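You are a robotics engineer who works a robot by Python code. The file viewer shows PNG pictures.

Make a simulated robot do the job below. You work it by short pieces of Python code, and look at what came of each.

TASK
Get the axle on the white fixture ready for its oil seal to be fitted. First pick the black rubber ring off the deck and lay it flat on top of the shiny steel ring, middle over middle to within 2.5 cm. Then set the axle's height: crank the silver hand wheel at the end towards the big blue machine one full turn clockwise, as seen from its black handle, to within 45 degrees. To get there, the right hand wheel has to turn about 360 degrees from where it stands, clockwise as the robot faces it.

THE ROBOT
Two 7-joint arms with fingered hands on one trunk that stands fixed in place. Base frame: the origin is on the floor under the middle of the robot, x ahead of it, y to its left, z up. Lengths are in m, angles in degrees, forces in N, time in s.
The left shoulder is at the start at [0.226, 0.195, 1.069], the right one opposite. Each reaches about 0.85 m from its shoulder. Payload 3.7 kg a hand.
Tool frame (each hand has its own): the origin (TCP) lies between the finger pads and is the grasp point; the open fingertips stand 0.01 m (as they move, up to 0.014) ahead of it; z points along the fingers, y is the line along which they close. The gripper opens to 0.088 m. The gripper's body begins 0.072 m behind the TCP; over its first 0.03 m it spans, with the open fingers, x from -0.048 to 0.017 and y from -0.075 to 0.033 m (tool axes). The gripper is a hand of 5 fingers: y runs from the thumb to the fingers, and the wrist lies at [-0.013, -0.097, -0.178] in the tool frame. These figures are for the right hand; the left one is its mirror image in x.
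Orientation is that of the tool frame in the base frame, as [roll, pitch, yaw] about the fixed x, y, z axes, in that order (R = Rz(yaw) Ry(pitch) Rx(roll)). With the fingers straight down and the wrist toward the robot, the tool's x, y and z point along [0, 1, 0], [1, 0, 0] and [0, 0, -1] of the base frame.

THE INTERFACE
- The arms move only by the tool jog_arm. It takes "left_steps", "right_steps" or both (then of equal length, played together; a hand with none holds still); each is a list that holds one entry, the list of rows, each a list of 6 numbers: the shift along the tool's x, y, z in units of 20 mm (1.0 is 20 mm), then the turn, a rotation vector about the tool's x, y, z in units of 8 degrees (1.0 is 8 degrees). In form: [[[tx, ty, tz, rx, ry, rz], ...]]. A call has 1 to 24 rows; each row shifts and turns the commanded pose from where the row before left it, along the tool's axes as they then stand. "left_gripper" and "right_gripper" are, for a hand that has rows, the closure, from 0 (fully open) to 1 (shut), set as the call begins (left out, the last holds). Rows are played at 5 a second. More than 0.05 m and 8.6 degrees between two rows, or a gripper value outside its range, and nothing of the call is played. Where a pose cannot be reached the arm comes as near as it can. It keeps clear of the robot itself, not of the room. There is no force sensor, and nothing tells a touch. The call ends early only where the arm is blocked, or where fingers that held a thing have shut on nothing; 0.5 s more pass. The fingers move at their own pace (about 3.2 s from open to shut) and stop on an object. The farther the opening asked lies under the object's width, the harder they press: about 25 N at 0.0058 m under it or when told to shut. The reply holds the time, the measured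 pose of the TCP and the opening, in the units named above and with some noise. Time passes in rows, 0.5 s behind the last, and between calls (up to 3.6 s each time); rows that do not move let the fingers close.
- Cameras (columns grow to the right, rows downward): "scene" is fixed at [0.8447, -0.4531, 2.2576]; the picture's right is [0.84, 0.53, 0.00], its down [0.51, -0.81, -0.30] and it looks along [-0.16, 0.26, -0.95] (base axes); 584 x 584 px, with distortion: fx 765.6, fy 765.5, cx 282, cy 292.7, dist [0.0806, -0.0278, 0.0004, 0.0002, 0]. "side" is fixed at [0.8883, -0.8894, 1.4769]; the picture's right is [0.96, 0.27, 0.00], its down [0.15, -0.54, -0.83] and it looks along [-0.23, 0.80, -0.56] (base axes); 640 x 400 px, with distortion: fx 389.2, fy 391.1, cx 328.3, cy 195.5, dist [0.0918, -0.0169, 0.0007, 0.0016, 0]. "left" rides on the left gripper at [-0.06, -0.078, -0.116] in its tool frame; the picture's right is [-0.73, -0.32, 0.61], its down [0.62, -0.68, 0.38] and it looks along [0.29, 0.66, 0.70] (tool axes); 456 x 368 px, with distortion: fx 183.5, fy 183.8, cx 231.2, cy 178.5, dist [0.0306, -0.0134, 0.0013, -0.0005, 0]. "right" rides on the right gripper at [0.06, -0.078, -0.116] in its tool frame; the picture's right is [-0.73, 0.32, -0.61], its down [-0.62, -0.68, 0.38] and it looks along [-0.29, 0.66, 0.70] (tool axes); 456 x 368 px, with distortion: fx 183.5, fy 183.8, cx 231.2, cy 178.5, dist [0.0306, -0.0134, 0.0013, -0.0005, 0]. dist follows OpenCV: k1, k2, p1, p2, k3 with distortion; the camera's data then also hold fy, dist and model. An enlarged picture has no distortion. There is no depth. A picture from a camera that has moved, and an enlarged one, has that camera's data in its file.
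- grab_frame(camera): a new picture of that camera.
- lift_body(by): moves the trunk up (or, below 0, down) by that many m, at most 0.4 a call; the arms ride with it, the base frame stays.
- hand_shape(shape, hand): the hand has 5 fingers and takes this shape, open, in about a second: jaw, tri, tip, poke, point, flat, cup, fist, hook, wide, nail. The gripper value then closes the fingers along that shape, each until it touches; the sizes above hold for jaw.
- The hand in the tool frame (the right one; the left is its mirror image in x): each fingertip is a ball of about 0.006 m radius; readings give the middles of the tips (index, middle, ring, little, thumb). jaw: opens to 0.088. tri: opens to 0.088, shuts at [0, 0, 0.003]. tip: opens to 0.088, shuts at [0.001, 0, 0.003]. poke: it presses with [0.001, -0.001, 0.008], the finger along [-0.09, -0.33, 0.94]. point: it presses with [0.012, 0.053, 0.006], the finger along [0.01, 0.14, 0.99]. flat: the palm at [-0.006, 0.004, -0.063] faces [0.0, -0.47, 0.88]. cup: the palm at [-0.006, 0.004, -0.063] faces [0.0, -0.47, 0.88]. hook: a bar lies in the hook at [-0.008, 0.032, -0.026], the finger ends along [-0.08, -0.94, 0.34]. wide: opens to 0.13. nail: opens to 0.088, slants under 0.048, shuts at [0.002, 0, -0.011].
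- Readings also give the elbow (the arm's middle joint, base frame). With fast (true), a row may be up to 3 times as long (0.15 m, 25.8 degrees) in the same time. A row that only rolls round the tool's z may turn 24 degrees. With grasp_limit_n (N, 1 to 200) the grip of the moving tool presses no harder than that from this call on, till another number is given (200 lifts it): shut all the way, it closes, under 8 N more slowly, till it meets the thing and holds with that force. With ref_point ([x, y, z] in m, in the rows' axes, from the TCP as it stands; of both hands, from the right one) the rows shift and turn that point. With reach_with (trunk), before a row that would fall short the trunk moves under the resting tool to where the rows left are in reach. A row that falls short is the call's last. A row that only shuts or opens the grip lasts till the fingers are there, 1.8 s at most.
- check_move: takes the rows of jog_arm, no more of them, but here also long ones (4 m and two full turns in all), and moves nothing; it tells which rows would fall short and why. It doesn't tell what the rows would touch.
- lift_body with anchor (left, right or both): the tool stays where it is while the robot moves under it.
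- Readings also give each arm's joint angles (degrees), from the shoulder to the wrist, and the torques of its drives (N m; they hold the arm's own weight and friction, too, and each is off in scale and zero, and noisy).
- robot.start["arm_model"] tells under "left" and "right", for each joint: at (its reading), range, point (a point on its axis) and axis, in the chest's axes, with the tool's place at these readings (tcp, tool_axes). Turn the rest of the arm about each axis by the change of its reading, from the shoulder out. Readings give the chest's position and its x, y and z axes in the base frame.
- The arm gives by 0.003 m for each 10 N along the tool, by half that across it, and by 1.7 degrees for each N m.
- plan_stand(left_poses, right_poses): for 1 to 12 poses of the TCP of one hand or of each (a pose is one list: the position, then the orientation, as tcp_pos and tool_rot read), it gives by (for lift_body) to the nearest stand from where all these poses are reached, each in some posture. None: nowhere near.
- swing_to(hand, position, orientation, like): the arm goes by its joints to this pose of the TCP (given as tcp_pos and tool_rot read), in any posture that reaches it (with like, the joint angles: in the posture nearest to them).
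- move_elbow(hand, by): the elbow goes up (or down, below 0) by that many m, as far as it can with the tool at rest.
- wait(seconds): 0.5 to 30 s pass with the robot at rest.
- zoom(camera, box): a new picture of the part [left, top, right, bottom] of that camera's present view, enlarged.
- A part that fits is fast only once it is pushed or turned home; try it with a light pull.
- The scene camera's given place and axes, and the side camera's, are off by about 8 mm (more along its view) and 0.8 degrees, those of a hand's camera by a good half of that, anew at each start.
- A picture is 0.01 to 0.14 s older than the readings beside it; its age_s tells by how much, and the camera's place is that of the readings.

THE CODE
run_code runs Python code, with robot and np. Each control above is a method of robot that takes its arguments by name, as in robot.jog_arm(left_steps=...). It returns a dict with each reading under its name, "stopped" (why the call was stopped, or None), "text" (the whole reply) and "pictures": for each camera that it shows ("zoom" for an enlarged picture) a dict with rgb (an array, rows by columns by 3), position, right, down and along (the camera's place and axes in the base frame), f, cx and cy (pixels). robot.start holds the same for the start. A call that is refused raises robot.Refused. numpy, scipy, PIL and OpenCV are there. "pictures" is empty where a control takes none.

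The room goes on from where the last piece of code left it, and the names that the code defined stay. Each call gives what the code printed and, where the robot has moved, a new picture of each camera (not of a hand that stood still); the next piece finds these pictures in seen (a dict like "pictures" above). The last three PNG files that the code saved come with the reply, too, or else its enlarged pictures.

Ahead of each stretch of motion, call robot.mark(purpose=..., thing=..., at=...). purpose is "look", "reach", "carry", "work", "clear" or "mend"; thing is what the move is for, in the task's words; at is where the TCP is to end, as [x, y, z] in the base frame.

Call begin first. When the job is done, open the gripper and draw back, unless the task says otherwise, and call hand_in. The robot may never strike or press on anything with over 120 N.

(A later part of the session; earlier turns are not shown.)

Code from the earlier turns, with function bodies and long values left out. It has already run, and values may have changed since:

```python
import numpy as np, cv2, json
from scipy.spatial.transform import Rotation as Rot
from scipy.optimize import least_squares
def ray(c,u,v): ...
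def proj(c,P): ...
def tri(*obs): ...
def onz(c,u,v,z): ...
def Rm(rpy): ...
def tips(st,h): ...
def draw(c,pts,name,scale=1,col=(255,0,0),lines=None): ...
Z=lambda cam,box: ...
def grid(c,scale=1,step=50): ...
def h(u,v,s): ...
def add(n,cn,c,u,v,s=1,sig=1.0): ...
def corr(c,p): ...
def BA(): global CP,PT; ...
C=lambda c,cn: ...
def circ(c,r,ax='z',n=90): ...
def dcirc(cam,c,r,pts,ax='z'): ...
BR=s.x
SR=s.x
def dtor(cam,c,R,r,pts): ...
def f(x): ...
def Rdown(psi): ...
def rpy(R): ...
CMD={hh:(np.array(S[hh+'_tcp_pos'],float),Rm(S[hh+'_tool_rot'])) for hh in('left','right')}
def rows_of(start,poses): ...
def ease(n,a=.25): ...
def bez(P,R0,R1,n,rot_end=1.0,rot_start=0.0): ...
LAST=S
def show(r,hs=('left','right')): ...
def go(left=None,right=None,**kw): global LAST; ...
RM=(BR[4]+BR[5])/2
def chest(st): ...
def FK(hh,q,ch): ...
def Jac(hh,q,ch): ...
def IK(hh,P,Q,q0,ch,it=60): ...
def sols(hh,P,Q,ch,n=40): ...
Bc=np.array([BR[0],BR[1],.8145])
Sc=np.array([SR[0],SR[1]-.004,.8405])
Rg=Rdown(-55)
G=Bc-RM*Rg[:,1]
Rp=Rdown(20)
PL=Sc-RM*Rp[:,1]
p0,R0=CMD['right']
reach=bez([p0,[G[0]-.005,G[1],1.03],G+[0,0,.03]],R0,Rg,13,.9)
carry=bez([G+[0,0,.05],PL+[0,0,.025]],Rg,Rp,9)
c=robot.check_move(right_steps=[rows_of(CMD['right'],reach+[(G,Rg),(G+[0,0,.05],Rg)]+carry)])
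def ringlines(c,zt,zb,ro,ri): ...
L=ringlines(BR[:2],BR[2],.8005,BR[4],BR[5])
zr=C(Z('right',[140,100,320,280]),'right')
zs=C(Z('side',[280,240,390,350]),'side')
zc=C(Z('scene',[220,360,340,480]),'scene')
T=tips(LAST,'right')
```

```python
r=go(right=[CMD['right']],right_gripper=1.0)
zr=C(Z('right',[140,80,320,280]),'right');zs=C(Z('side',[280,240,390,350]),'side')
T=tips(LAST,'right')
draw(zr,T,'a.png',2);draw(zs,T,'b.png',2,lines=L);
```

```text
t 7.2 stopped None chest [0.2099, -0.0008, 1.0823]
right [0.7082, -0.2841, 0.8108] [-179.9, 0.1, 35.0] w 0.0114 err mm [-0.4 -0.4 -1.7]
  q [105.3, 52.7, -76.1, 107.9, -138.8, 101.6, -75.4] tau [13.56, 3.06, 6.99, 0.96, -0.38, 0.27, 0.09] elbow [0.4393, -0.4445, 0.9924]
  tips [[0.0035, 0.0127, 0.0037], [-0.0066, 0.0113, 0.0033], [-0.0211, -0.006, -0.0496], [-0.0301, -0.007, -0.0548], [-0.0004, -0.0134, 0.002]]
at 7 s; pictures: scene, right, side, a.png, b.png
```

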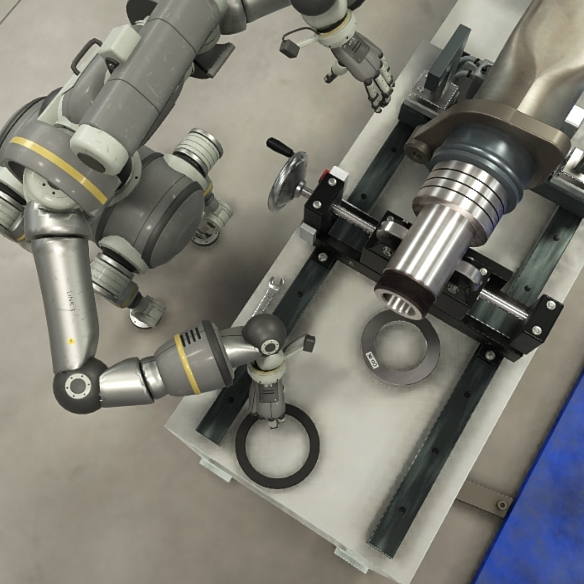

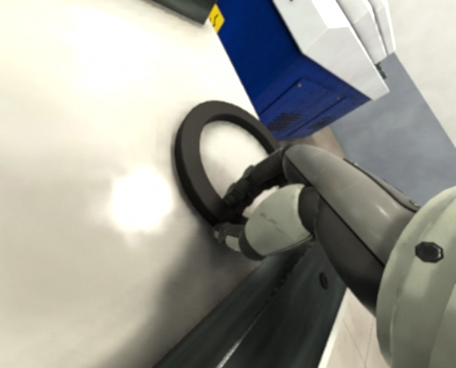

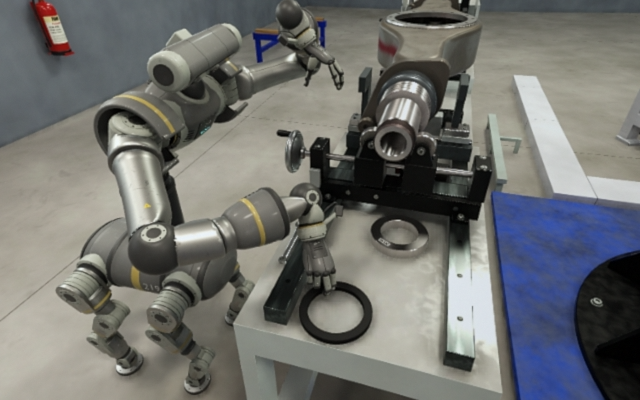

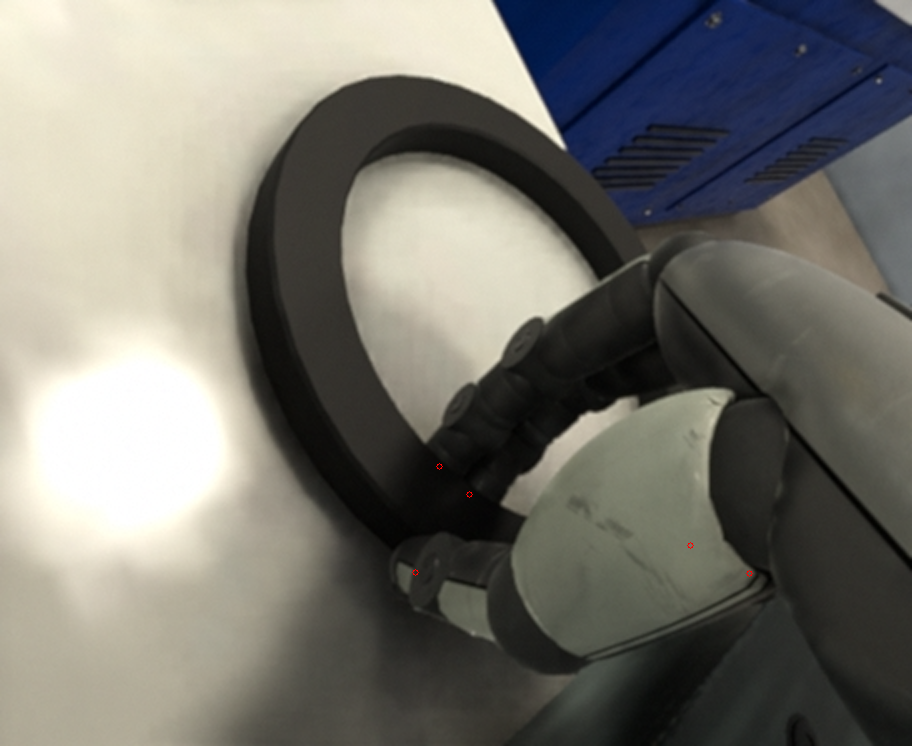

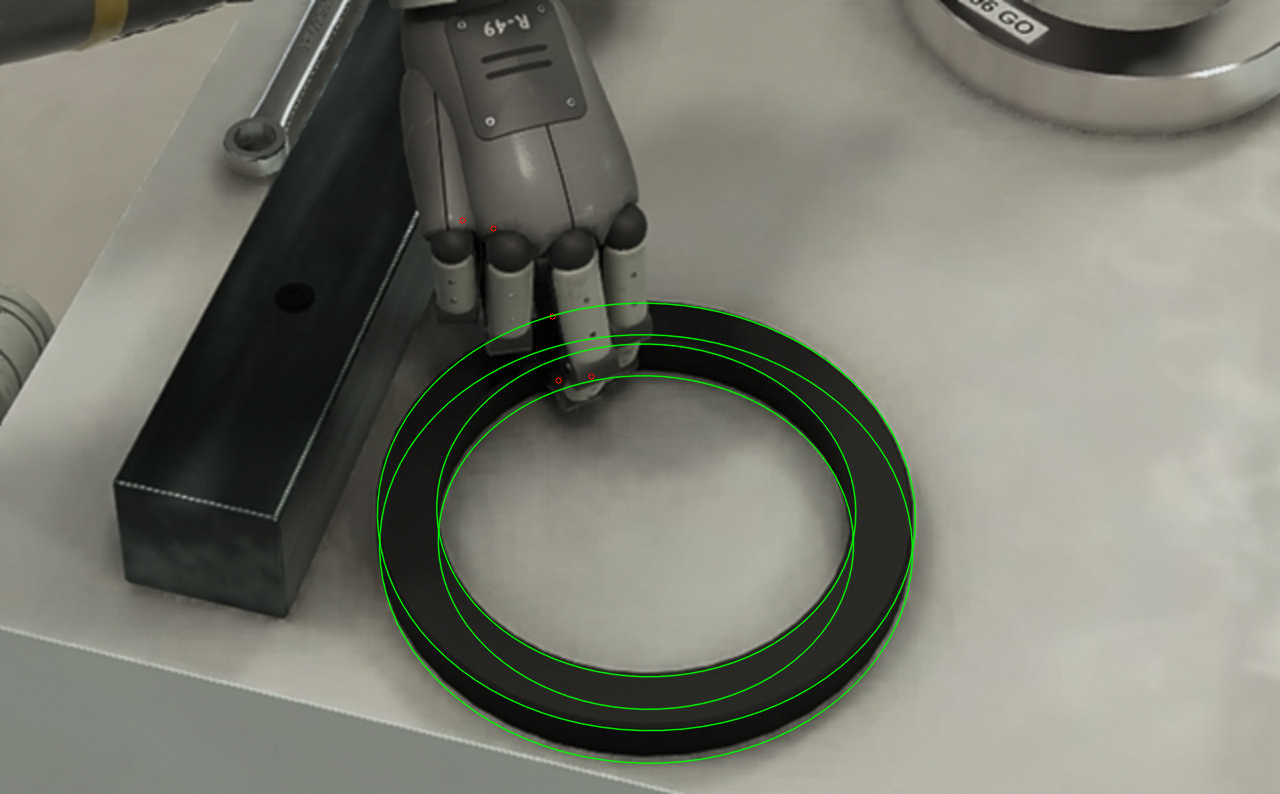

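```python
PL[2]=.8385
robot.mark(purpose='carry',thing='black rubber ring',at=PL.tolist())
UP=G+[0.004,0.008,.06]
r=go(right=bez([G,G+[0,0,.04],UP],Rg,Rg,6))
def pose(st,hh): return np.array(st[hh+'_tcp_pos'],float),Rm(st[hh+'_tool_rot'])
def inhand(st,cx=0,cy=RM,cz=-.0037,rx=0,ry=0):
    p,R=pose(st,'right');Q=Rot.from_rotvec([rx,ry,0]).as_matrix()
    return [p+(circ([0,0,z],r_)@Q.T+[cx,cy,cz])@R.T for z in(0,.0135) for r_ in(BR[4],BR[5])]
zr=C(Z('right',[140,80,320,280]),'right');zs=C(Z('side',[280,220,390,330]),'side');zc=C(Z('scene',[220,380,340,500]),'scene')
L2=inhand(LAST);T=tips(LAST,'right')
draw(zr,T,'a.png',2,lines=L2);draw(zs,T,'b.png',2,lines=L2);draw(zc,T,'c.png',1.5,lines=L2);
```

```text
t 8.9 stopped None chest [0.2103, -0.0004, 1.0823]
right [0.7113, -0.2759, 0.871] [-179.9, 0.1, 35.0] w 0.0097 err mm [-1.3 -0.2 -1.5]
  q [114.7, 52.3, -77.7, 109.1, -132.0, 106.3, -76.1] tau [15.59, 2.61, 8.1, 0.65, -0.64, 0.31, 0.08] elbow [0.4486, -0.4417, 1.0246]
  tips [[0.0031, 0.0115, 0.0038], [-0.0052, 0.0118, 0.0037], [-0.0215, -0.0037, -0.0549], [-0.0311, -0.0056, -0.0592], [0.0, -0.012, 0.0023]]
at 9 s; pictures: scene, right, side, a.png, b.png, c.png
```

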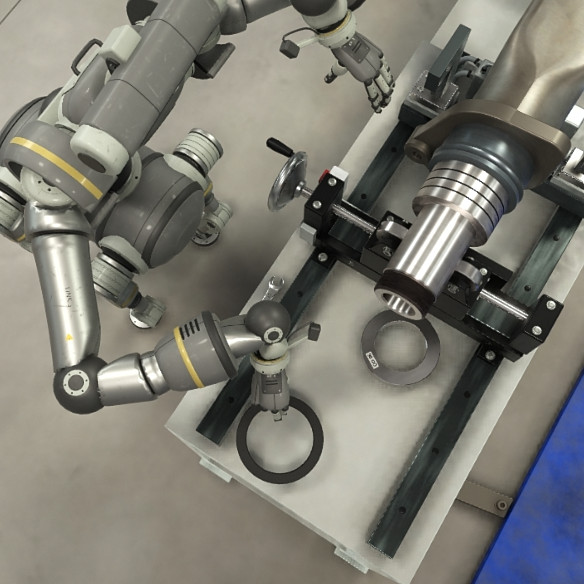

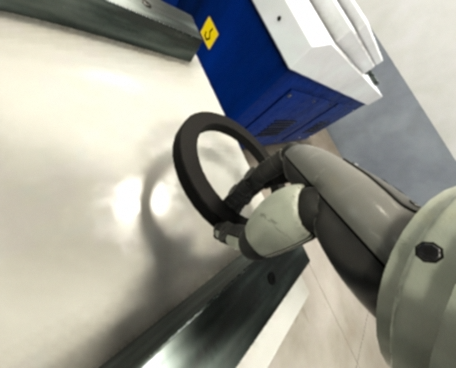

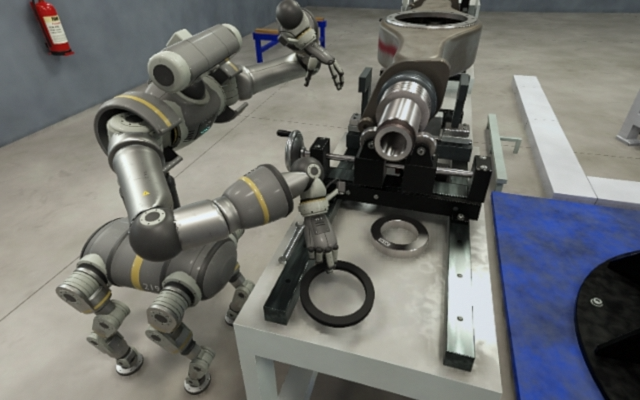

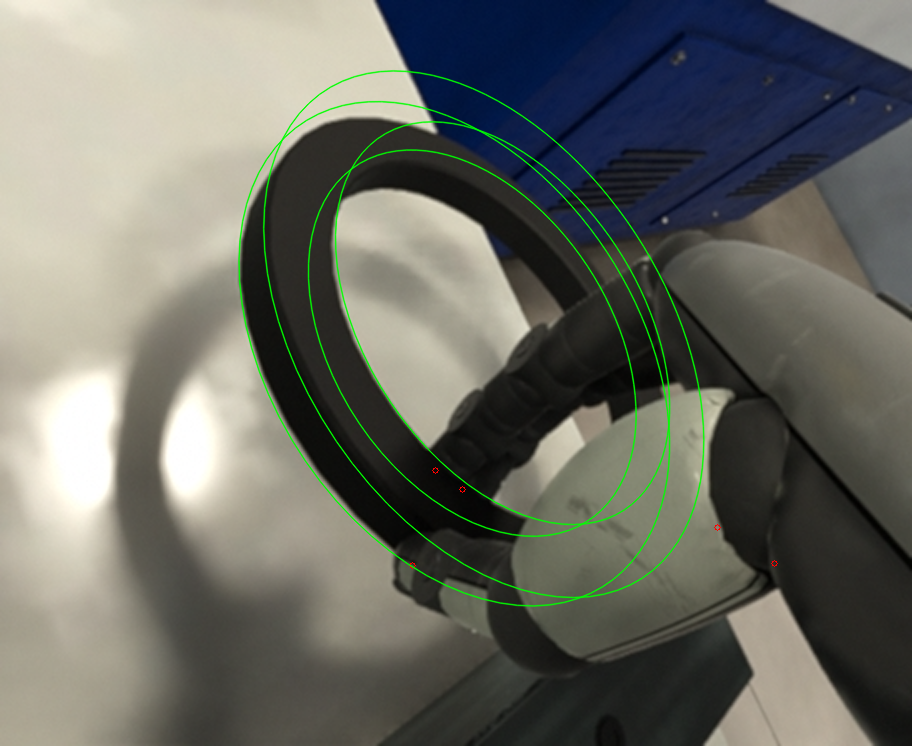

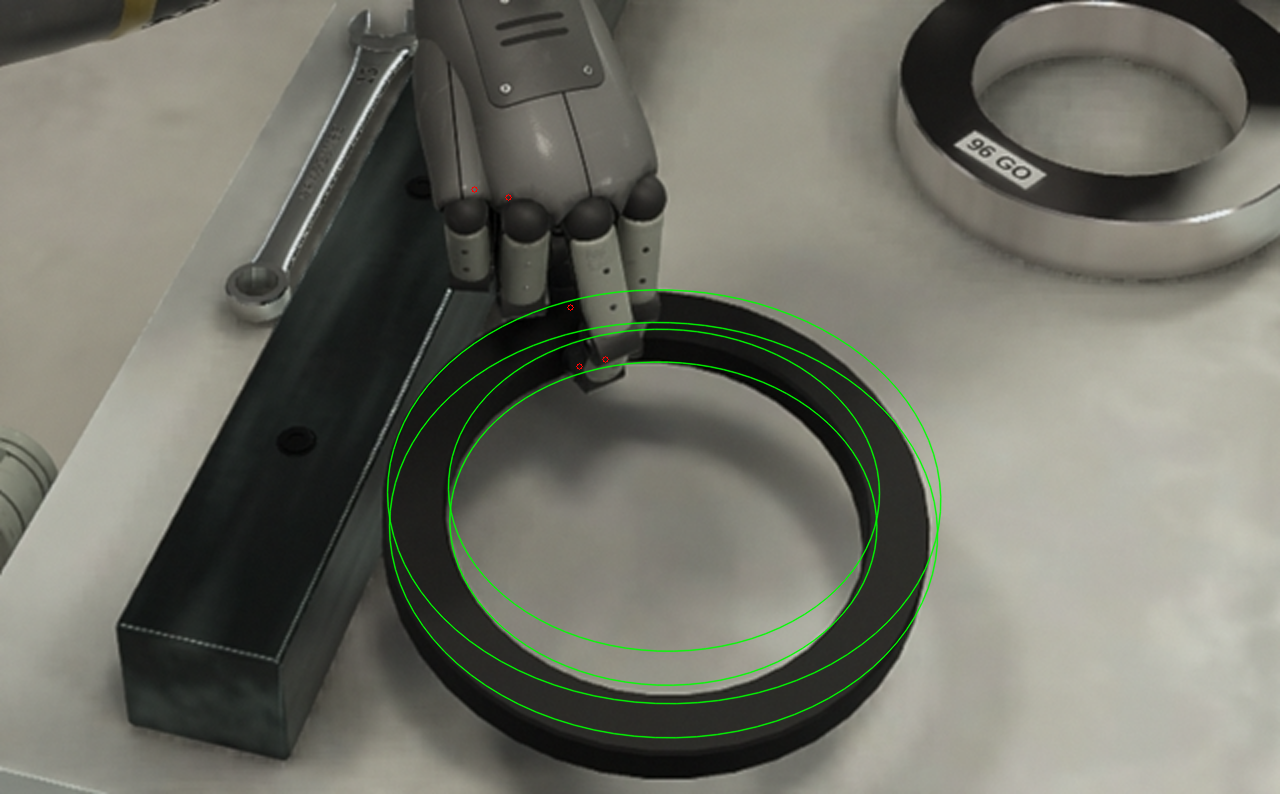

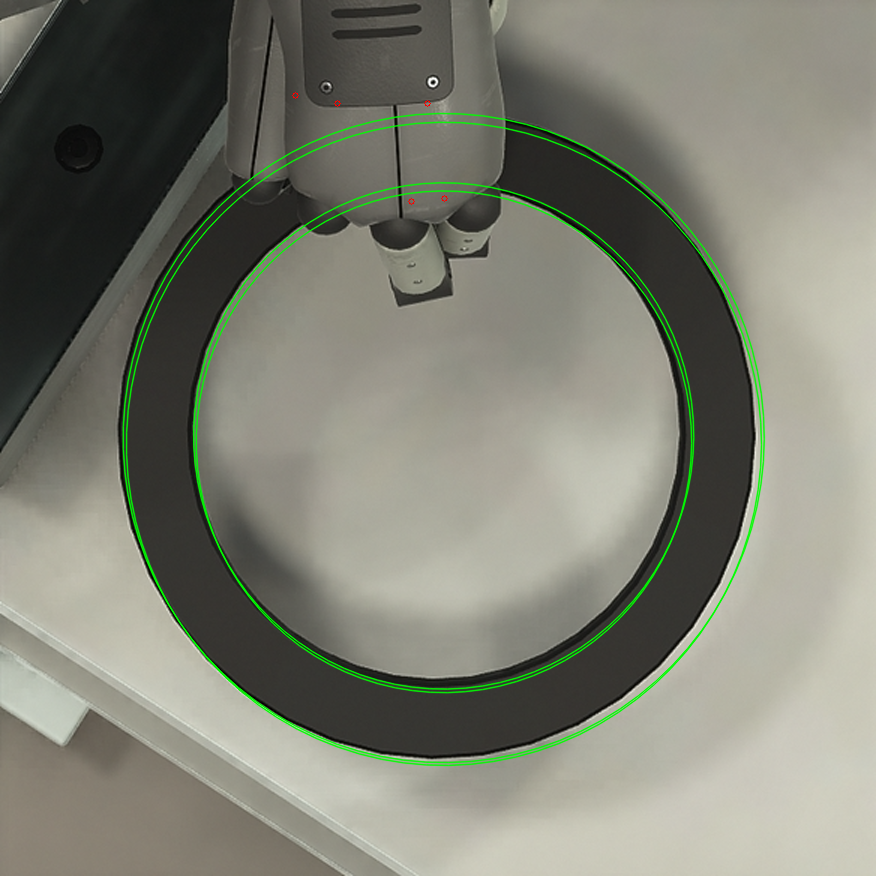

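```python
def dline(cam,Ls,pts):
    q=proj(cam,Ls);pts=np.array(pts,float);m=(q[1:]+q[:-1])/2
    i=np.linalg.norm(m[None]-pts[:,None],axis=2).argmin(1)
    t=q[i+1]-q[i];n=np.stack([t[:,1],-t[:,0]],1);n/=np.linalg.norm(n,axis=1)[:,None]
    return ((pts-q[i])*n).sum(1)
def fit_hand(obs,x0):
    def f(x):
        Ls=inhand(LAST,*x)
        return np.concatenate([dline(cam,Ls[k],[h(u,v,s) for u,v in pts])*w for cam,s,k,pts,w in obs])
    s=least_squares(f,x0,x_scale=[.001,.001,.001,.01,.01]);print(s.x[:3].round(4),np.degrees(s.x[3:]).round(1),s.fun.round(1));return s.x
obs=[(zs,2,0,[(680,292),(929,530),(383,535),(660,747)],1),(zs,2,1,[(680,340),(660,694),(446,520)],1),(zs,2,2,[(660,778)],1),(zs,2,3,[(680,365)],1),
     (zc,1.5,0,[(120,435),(754,435),(440,757)],1),(zc,1.5,1,[(188,435),(687,435),(440,688)],1),
     (zr,2,0,[(365,118),(500,183)],.5),(zr,2,1,[(333,250)],.5),(zr,2,3,[(390,189)],.5),(zr,2,2,[(241,270)],.5)]
X=fit_hand(obs,[0,RM,.008,.15,0])
```

```text
[-0.0015  0.0682  0.0063] [ 8.6 -1.4] [-0.2  0.   0.8 -1.8 -1.8  0.5 -0.9  0.   0.1 -1.  -0.3 -1.4  0.4  1.5
  0.7 -0.7 -2.4 -2.2  0.2 -2.8]
at 9 s; pictures: none, as the robot has not moved
```

```python
def tool_from_ring(c,Qr,X):
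    Q=Rot.from_rotvec([X[3],X[4],0]).as_matrix();R=Qr@Q.T;return np.array(c)-R@X[:3],R
def ring_from_tool(p,R,X):
    Q=Rot.from_rotvec([X[3],X[4],0]).as_matrix();return p+R@X[:3],R@Q
c0,Q0=ring_from_tool(*CMD['right'],X)
c1=np.array([SR[0]-.002,SR[1]-.012,.8395+.028])
path=[tool_from_ring(c,Q,X) for c,Q in bez([c0,(c0+c1)/2+[.015,0,.03],c1],Q0,Rdown(20),15)]
c=robot.check_move(right_steps=[rows_of(CMD['right'],path)]);print(c['text'])
if 'short' not in c['text']:
    r=go(right=path)
    zr=C(Z('right',[120,80,320,290]),'right');zs=C(Z('side',[345,175,445,275]),'side');zc=C(Z('scene',[340,285,460,405]),'scene')
    L2=inhand(LAST,*X);T=tips(LAST,'right')
    draw(zr,T,'a.png',2,lines=L2+ringlines(SR[:2],SR[2],SR[3],SR[4],SR[5])[:2]);draw(zs,T,'b.png',2,lines=L2);draw(zc,T,'c.png',1.5,lines=L2);
```

```text
every row is in reach
right fingertips at the last pose, as now bent (base frame): [[0.792, -0.087, 0.862], [0.795, -0.095, 0.862], [0.778, -0.12, 0.917], [0.78, -0.13, 0.921], [0.771, -0.099, 0.86]]
t 12.2 stopped None chest [0.21, -0.0004, 1.0824]
right [0.7821, -0.0956, 0.8654] [171.5, -1.4, 110.0] w 0.0101 err mm [ 1.3 -1.7  1.8]
  q [114.4, 42.7, -80.7, 102.1, -129.6, 57.5, -132.5] tau [16.4, 1.3, 8.29, 0.44, -0.47, -0.64, 0.13] elbow [0.4846, -0.3997, 1.0169]
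  tips [[0.0082, 0.0117, 0.0047], [-0.0107, 0.01, 0.0033], [-0.0215, -0.0037, -0.0549], [-0.0311, -0.0056, -0.0592], [0.0008, -0.0133, 0.0021]]
at 12 s; pictures: scene, right, side, a.png, b.png, c.png
```

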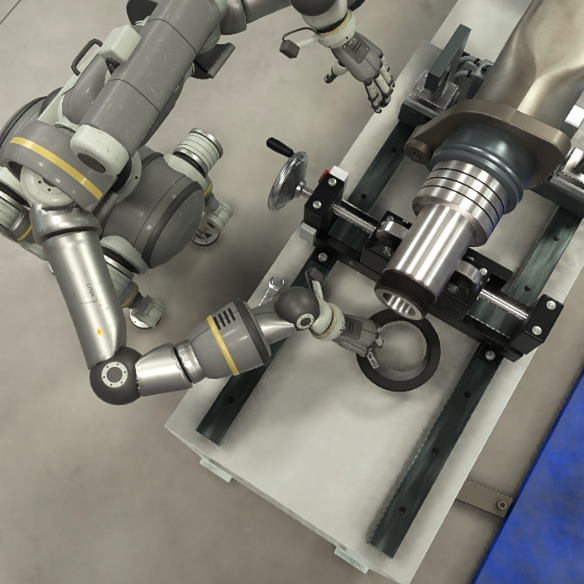

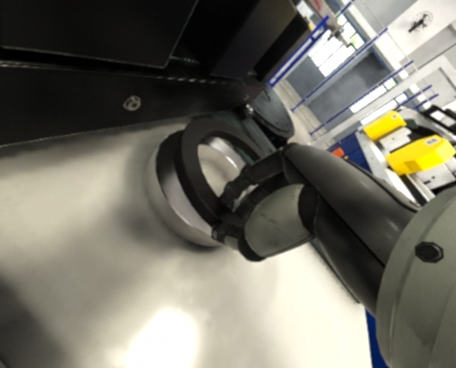

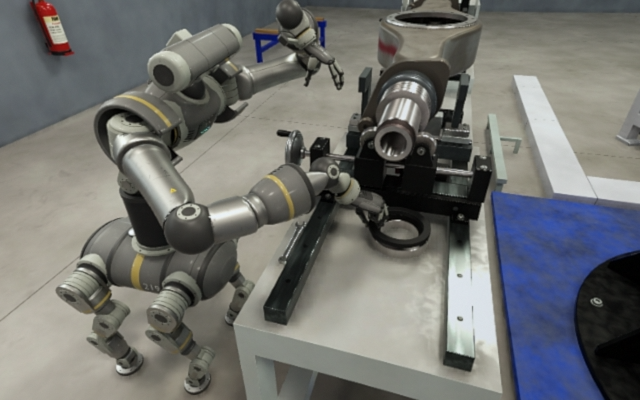

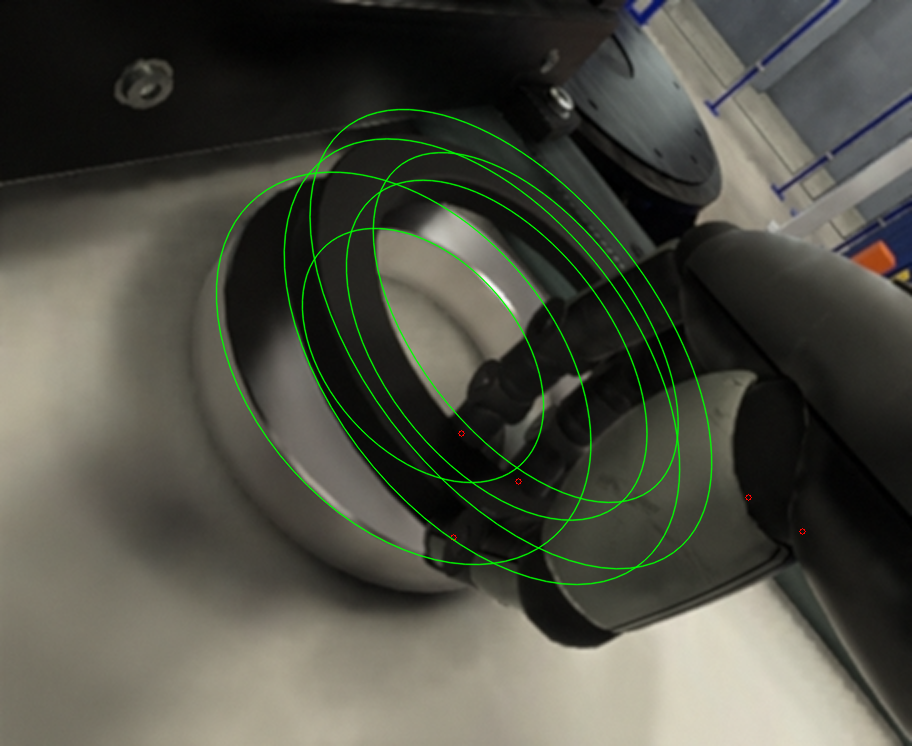

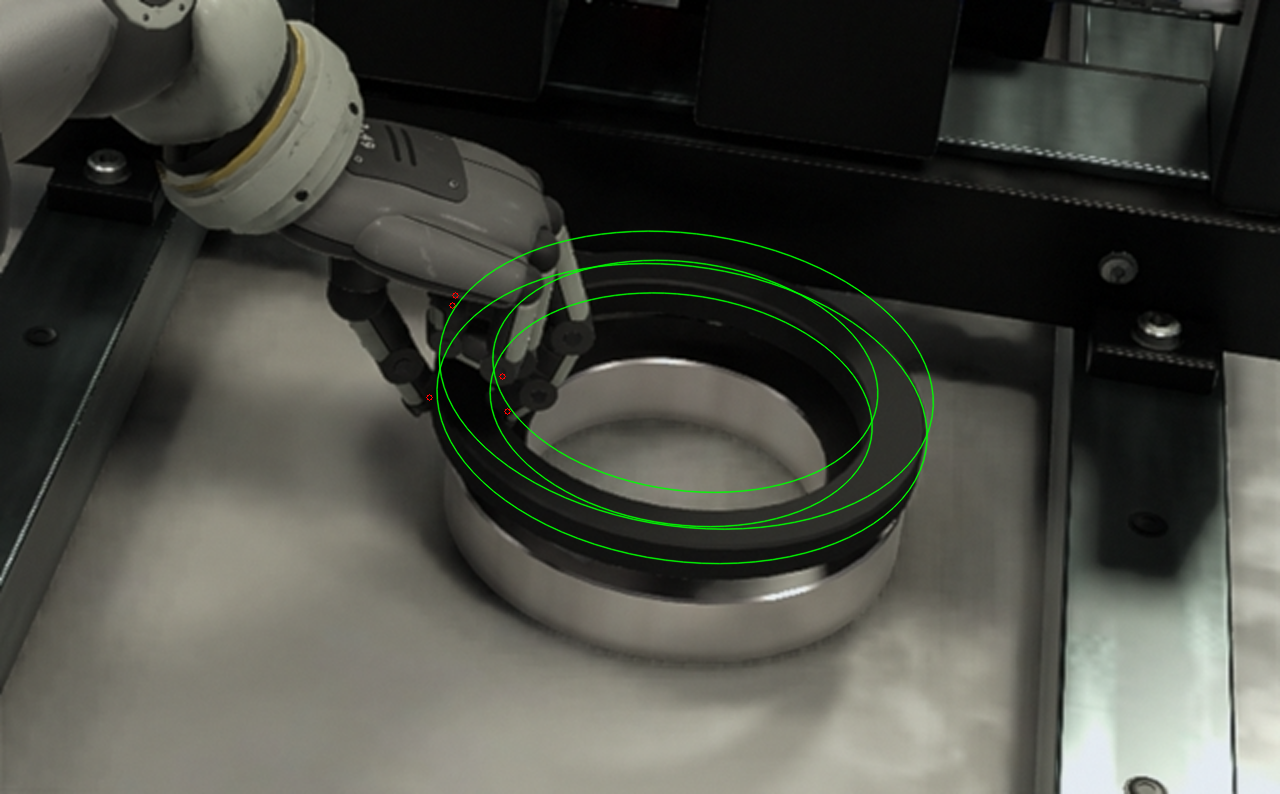

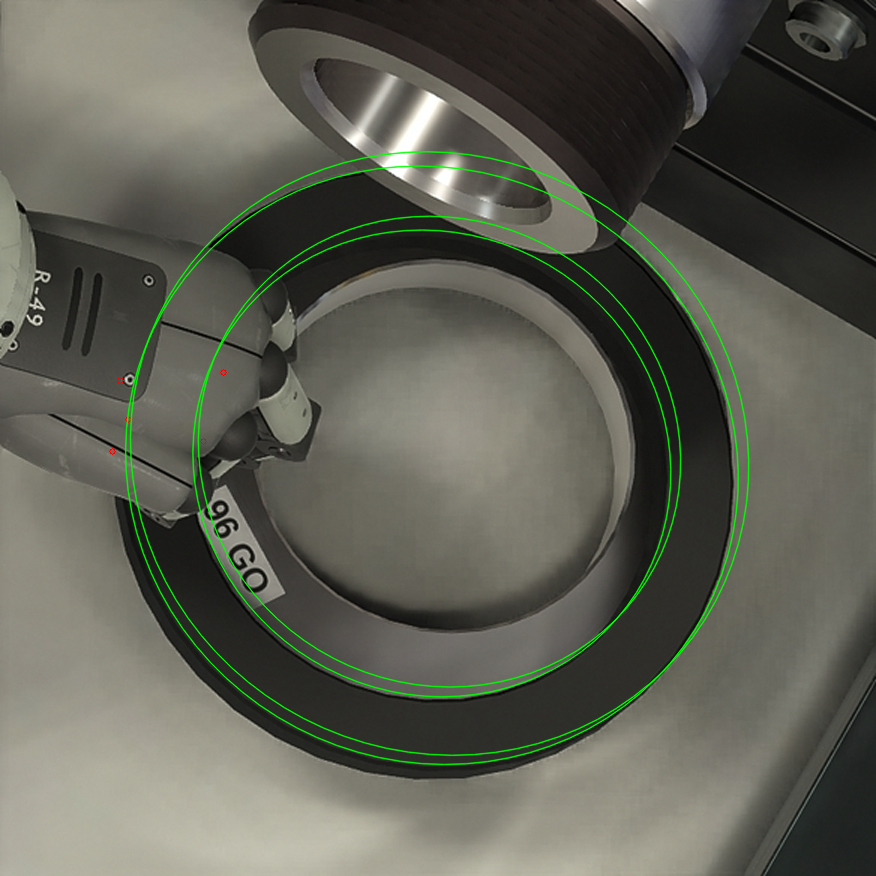

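```python
obs=[(zs,2,0,[(660,252),(923,425),(720,549)],1),(zs,2,1,[(710,511),(868,420)],1),(zs,2,2,[(720,582)],.5),(zs,2,3,[(715,321)],.5),
     (zc,1.5,0,[(733,480),(440,766),(300,192),(680,303)],1),(zc,1.5,1,[(440,702),(225,565),(620,618)],1),(zc,1.5,2,[(430,778),(117,515)],1)]
X2=fit_hand(obs,X)
c,Q=ring_from_tool(*pose(LAST,'right'),X2);print(c,Q[:,2],np.degrees(np.arccos(-Q[2,2])))
Ls=inhand(LAST,*X2);b=Ls[2];print('bottom z range',b[:,2].min(),b[b[:,2].argmin()],b[:,2].max(),b[b[:,2].argmax()]);print(tips(LAST,'right'))
```

```text
[-0.0041  0.0664  0.0122] [12.2 -1.5] [ 0.2 -1.7  0.3 -0.4 -2.1 -0.3  0.7 -0.7 -1.6 -2.8  2.5  1.1 -2.4  0.7
  0.7  3.2]
[ 0.84692435 -0.07634374  0.86304287] [-0.06042319 -0.0243346  -0.99787618] 3.734854203339295
bottom z range 0.844510859049646 [ 0.9180231  -0.04771613  0.84451086] 0.8546322294933004 [ 0.77419417 -0.10562839  0.85463223]
[[ 0.79079833 -0.08363452  0.86268221]
 [ 0.79549567 -0.10206125  0.86335345]
 [ 0.77883636 -0.12105837  0.91860874]
 [ 0.77978891 -0.131028    0.92234494]
 [ 0.76972373 -0.09914839  0.86137795]]
at 12 s; pictures: none, as the robot has not moved
```

```python
pm,Rm_=pose(LAST,'right')
pt,Rt=tool_from_ring([SR[0],SR[1]-.003,.8398],Rdown(20),X2)
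pc,Rc=CMD['right'];err=pm-pc
pt=pt-err*np.array([.6,.6,.6]);print(pt,rpy(Rt))
r=go(right=bez([pc,pt+[0,0,.014],pt],Rc,Rt,6))
zr=C(Z('right',[120,80,320,290]),'right');zs=C(Z('side',[355,195,440,270]),'side');zc=C(Z('scene',[340,285,460,405]),'scene')
L2=ringlines([SR[0],SR[1]-.003],.8395,.826,BR[4],BR[5]);T=tips(LAST,'right')
draw(zr,T,'a.png',2);draw(zs,T,'b.png',2,lines=L2[:2]);draw(zc,T,'c.png',1.5,lines=L2[:2]);
```

```text
[ 0.78199588 -0.08131354  0.83667269] [167.76596044  -1.52314262 110.16324412]
t 13.7 stopped None chest [0.2099, -0.0002, 1.0824]
right [0.7832, -0.0833, 0.8378] [167.6, -1.7, 109.7] w 0.0096 err mm [ 1.2 -2.   1.1]
  q [110.0, 41.8, -81.0, 102.4, -138.5, 53.8, -127.3] tau [15.34, -1.18, 7.73, 1.63, -0.29, -1.16, 0.2] elbow [0.4829, -0.3927, 0.9951]
  tips [[0.0074, 0.01, 0.0025], [-0.0042, 0.0103, 0.0033], [-0.0215, -0.0037, -0.0549], [-0.0311, -0.0056, -0.0592], [0.0013, -0.0132, 0.0009]]
at 14 s; pictures: scene, right, side, a.png, b.png, c.png
```

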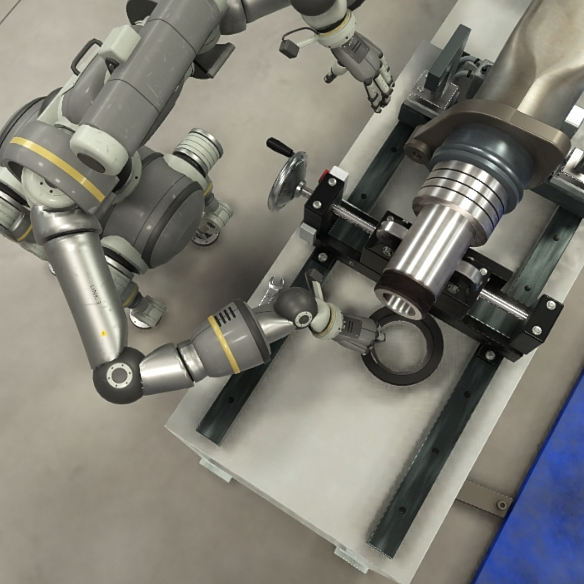

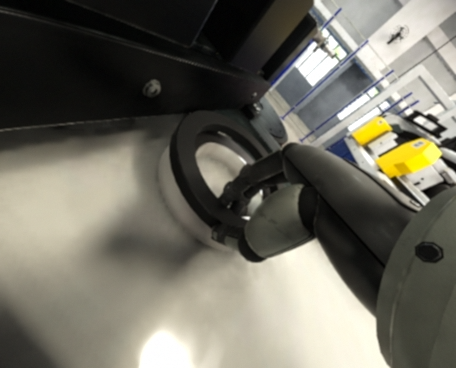

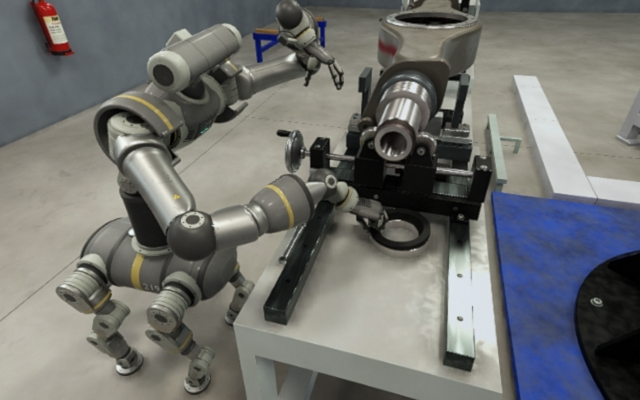

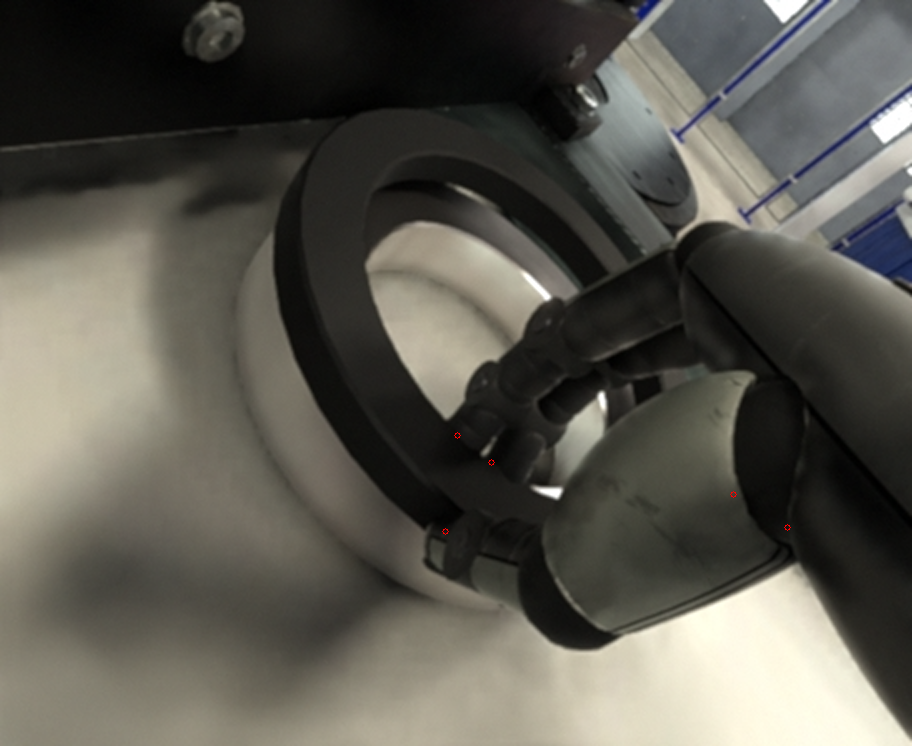

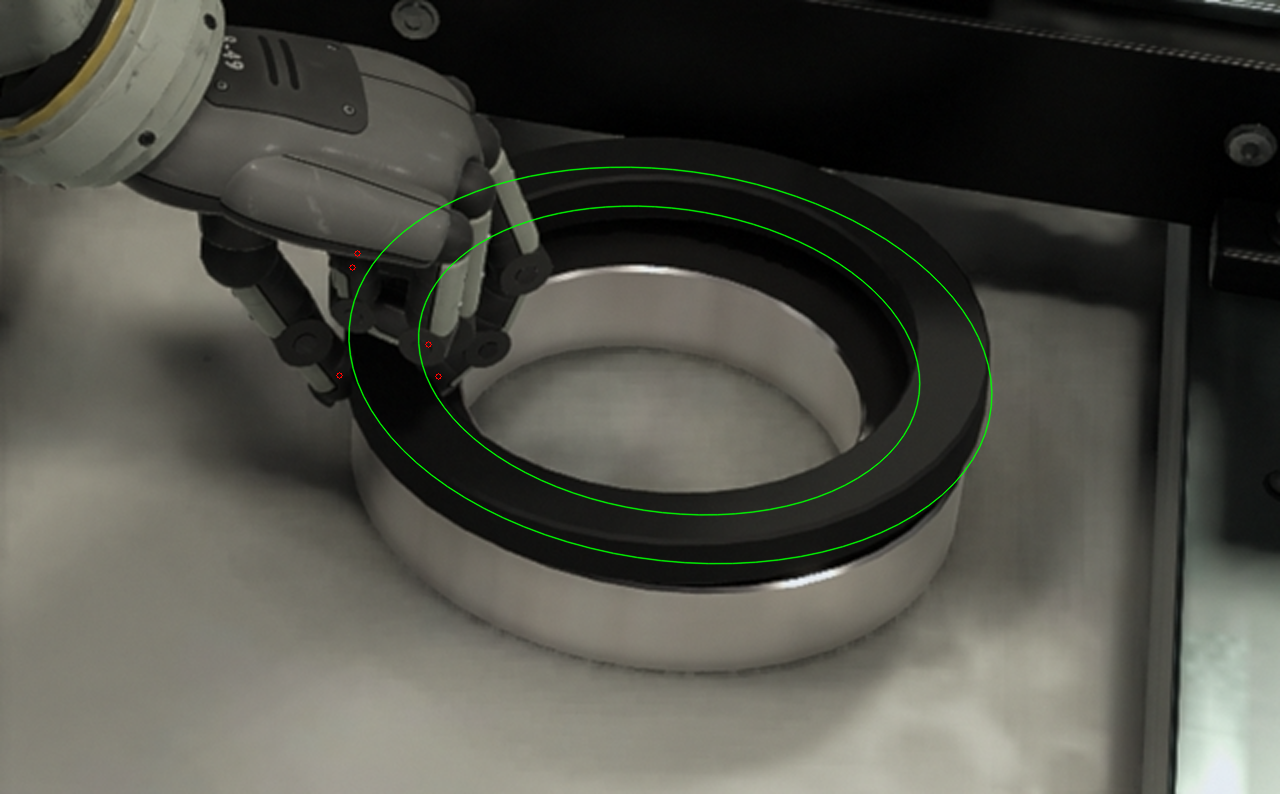

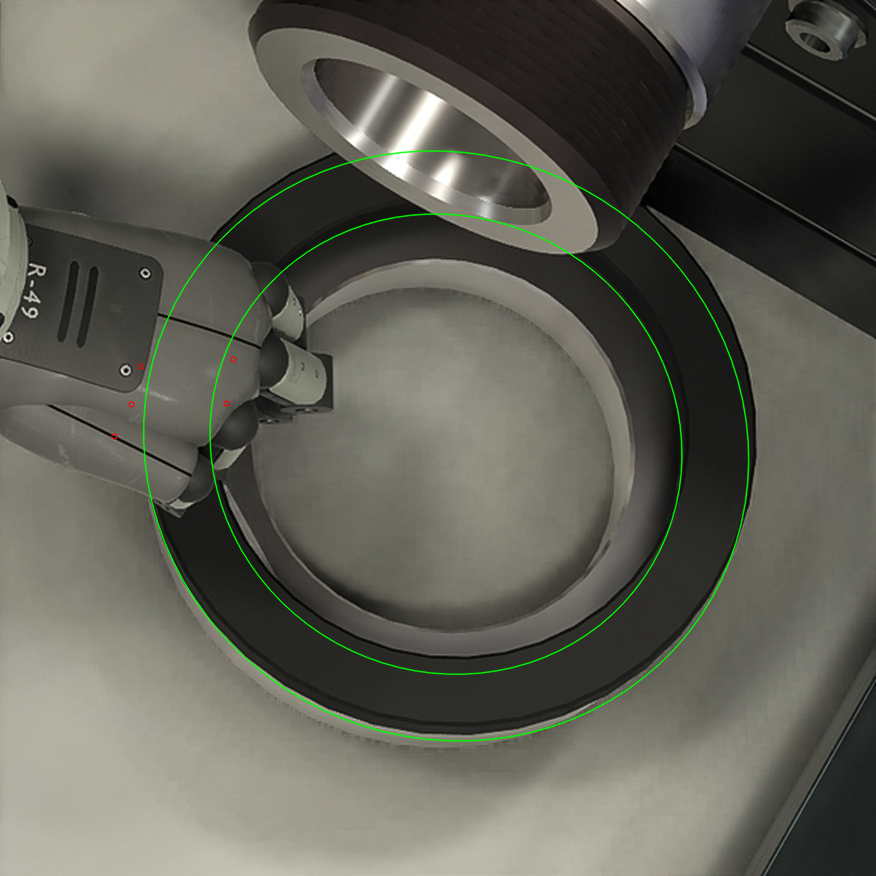

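```python
obs=[(zs,2,0,[(650,138),(989,355),(690,544)],1),(zs,2,1,[(690,492),(917,355),(650,180)],1),(zs,2,2,[(690,584)],.5),(zs,2,3,[(660,219)],.5),
     (zc,1.5,0,[(756,440),(460,724),(300,171),(690,247)],1),(zc,1.5,1,[(460,658),(690,440),(235,520)],1),(zc,1.5,2,[(450,734)],1)]
X3=fit_hand(obs,X)
c,Q=ring_from_tool(*pose(LAST,'right'),X3);print(c,Q[:,2],np.degrees(np.arccos(-Q[2,2])))
Ls=inhand(LAST,*X3);b=Ls[2];print('bottom z range',b[:,2].min(),b[b[:,2].argmin()],b[:,2].max(),b[b[:,2].argmax()]);print(tips(LAST,'right'))
```

```text
[0.0008 0.067  0.0079] [ 5.4 -1.3] [ 0.3 -1.1  0.5 -0.5 -0.1 -0.8 -0.6  0.2 -1.   0.3  0.   0.7  0.9  0.5
 -0.9  0.2]
[ 0.84621407 -0.06005832  0.84447031] [ 0.11243346  0.04665488 -0.99256337] 6.991901388061625
bottom z range 0.8216152507529845 [ 0.7759568  -0.08761862  0.82161525] 0.8405261509202607 [ 0.91950705 -0.03123834  0.84052615]
[[ 0.79040415 -0.07285468  0.83772533]
 [ 0.79474315 -0.08359423  0.8366646 ]
 [ 0.77647148 -0.11020026  0.88996371]
 [ 0.7771277  -0.1202771   0.89346894]
 [ 0.77076927 -0.08625362  0.83412669]]
at 14 s; pictures: none, as the robot has not moved
```

```python
pc,Rc=CMD['right'];Rn=Rc@Rot.from_rotvec([6.5,0,0],degrees=True).as_matrix()
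r=go(right=bez([pc,pc+[0,-.001,.001]],Rc,Rn,3))
RH=np.array([.56,-.27,1.02])
robot.mark(purpose='clear',thing='black rubber ring',at=RH.tolist())
r=go(right=[CMD['right']],right_gripper=0.55)
zr=C(Z('right',[120,80,320,290]),'right');zs=C(Z('side',[355,195,440,270]),'side');zc=C(Z('scene',[340,285,460,405]),'scene')
L2=ringlines([SR[0],SR[1]],.8395,.826,BR[4],BR[5]);T=tips(LAST,'right')
draw(zr,T,'a.png',2);draw(zs,T,'b.png',2,lines=L2[:2]);draw(zc,T,'c.png',1.5,lines=L2[:2]);
```

```text
t 14.8 stopped None chest [0.2101, 0.0001, 1.0826]
right [0.7825, -0.082, 0.8388] [173.9, -1.5, 110.2] w 0.0093 err mm [0.5 0.3 1.1]
  q [113.8, 39.7, -83.3, 98.7, -129.4, 56.6, -132.3] tau [17.19, 0.65, 7.84, 0.39, -0.13, -0.39, 0.08] elbow [0.4956, -0.3841, 1.0111]
  tips [[0.0074, 0.01, 0.0025], [-0.0059, 0.01, 0.0027], [-0.0215, -0.0037, -0.0549], [-0.0311, -0.0056, -0.0592], [0.0013, -0.0132, 0.0009]]
t 16.6 stopped None chest [0.2099, 0.0002, 1.0827]
right [0.7826, -0.082, 0.8388] [174.0, -1.6, 110.1] w 0.0397 err mm [0.6 0.3 1.1]
  q [113.8, 39.6, -83.3, 98.6, -129.3, 56.6, -132.3] tau [16.39, 1.65, 7.59, 0.58, -0.2, -0.34, 0.09] elbow [0.4951, -0.3838, 1.0117]
  tips [[0.008, 0.0258, 0.0041], [-0.0076, 0.0261, 0.0034], [-0.0208, -0.0055, -0.048], [-0.0303, -0.0063, -0.0533], [0.0002, -0.0265, 0.002]]
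at 17 s; pictures: scene, right, side, a.png, b.png, c.png
```

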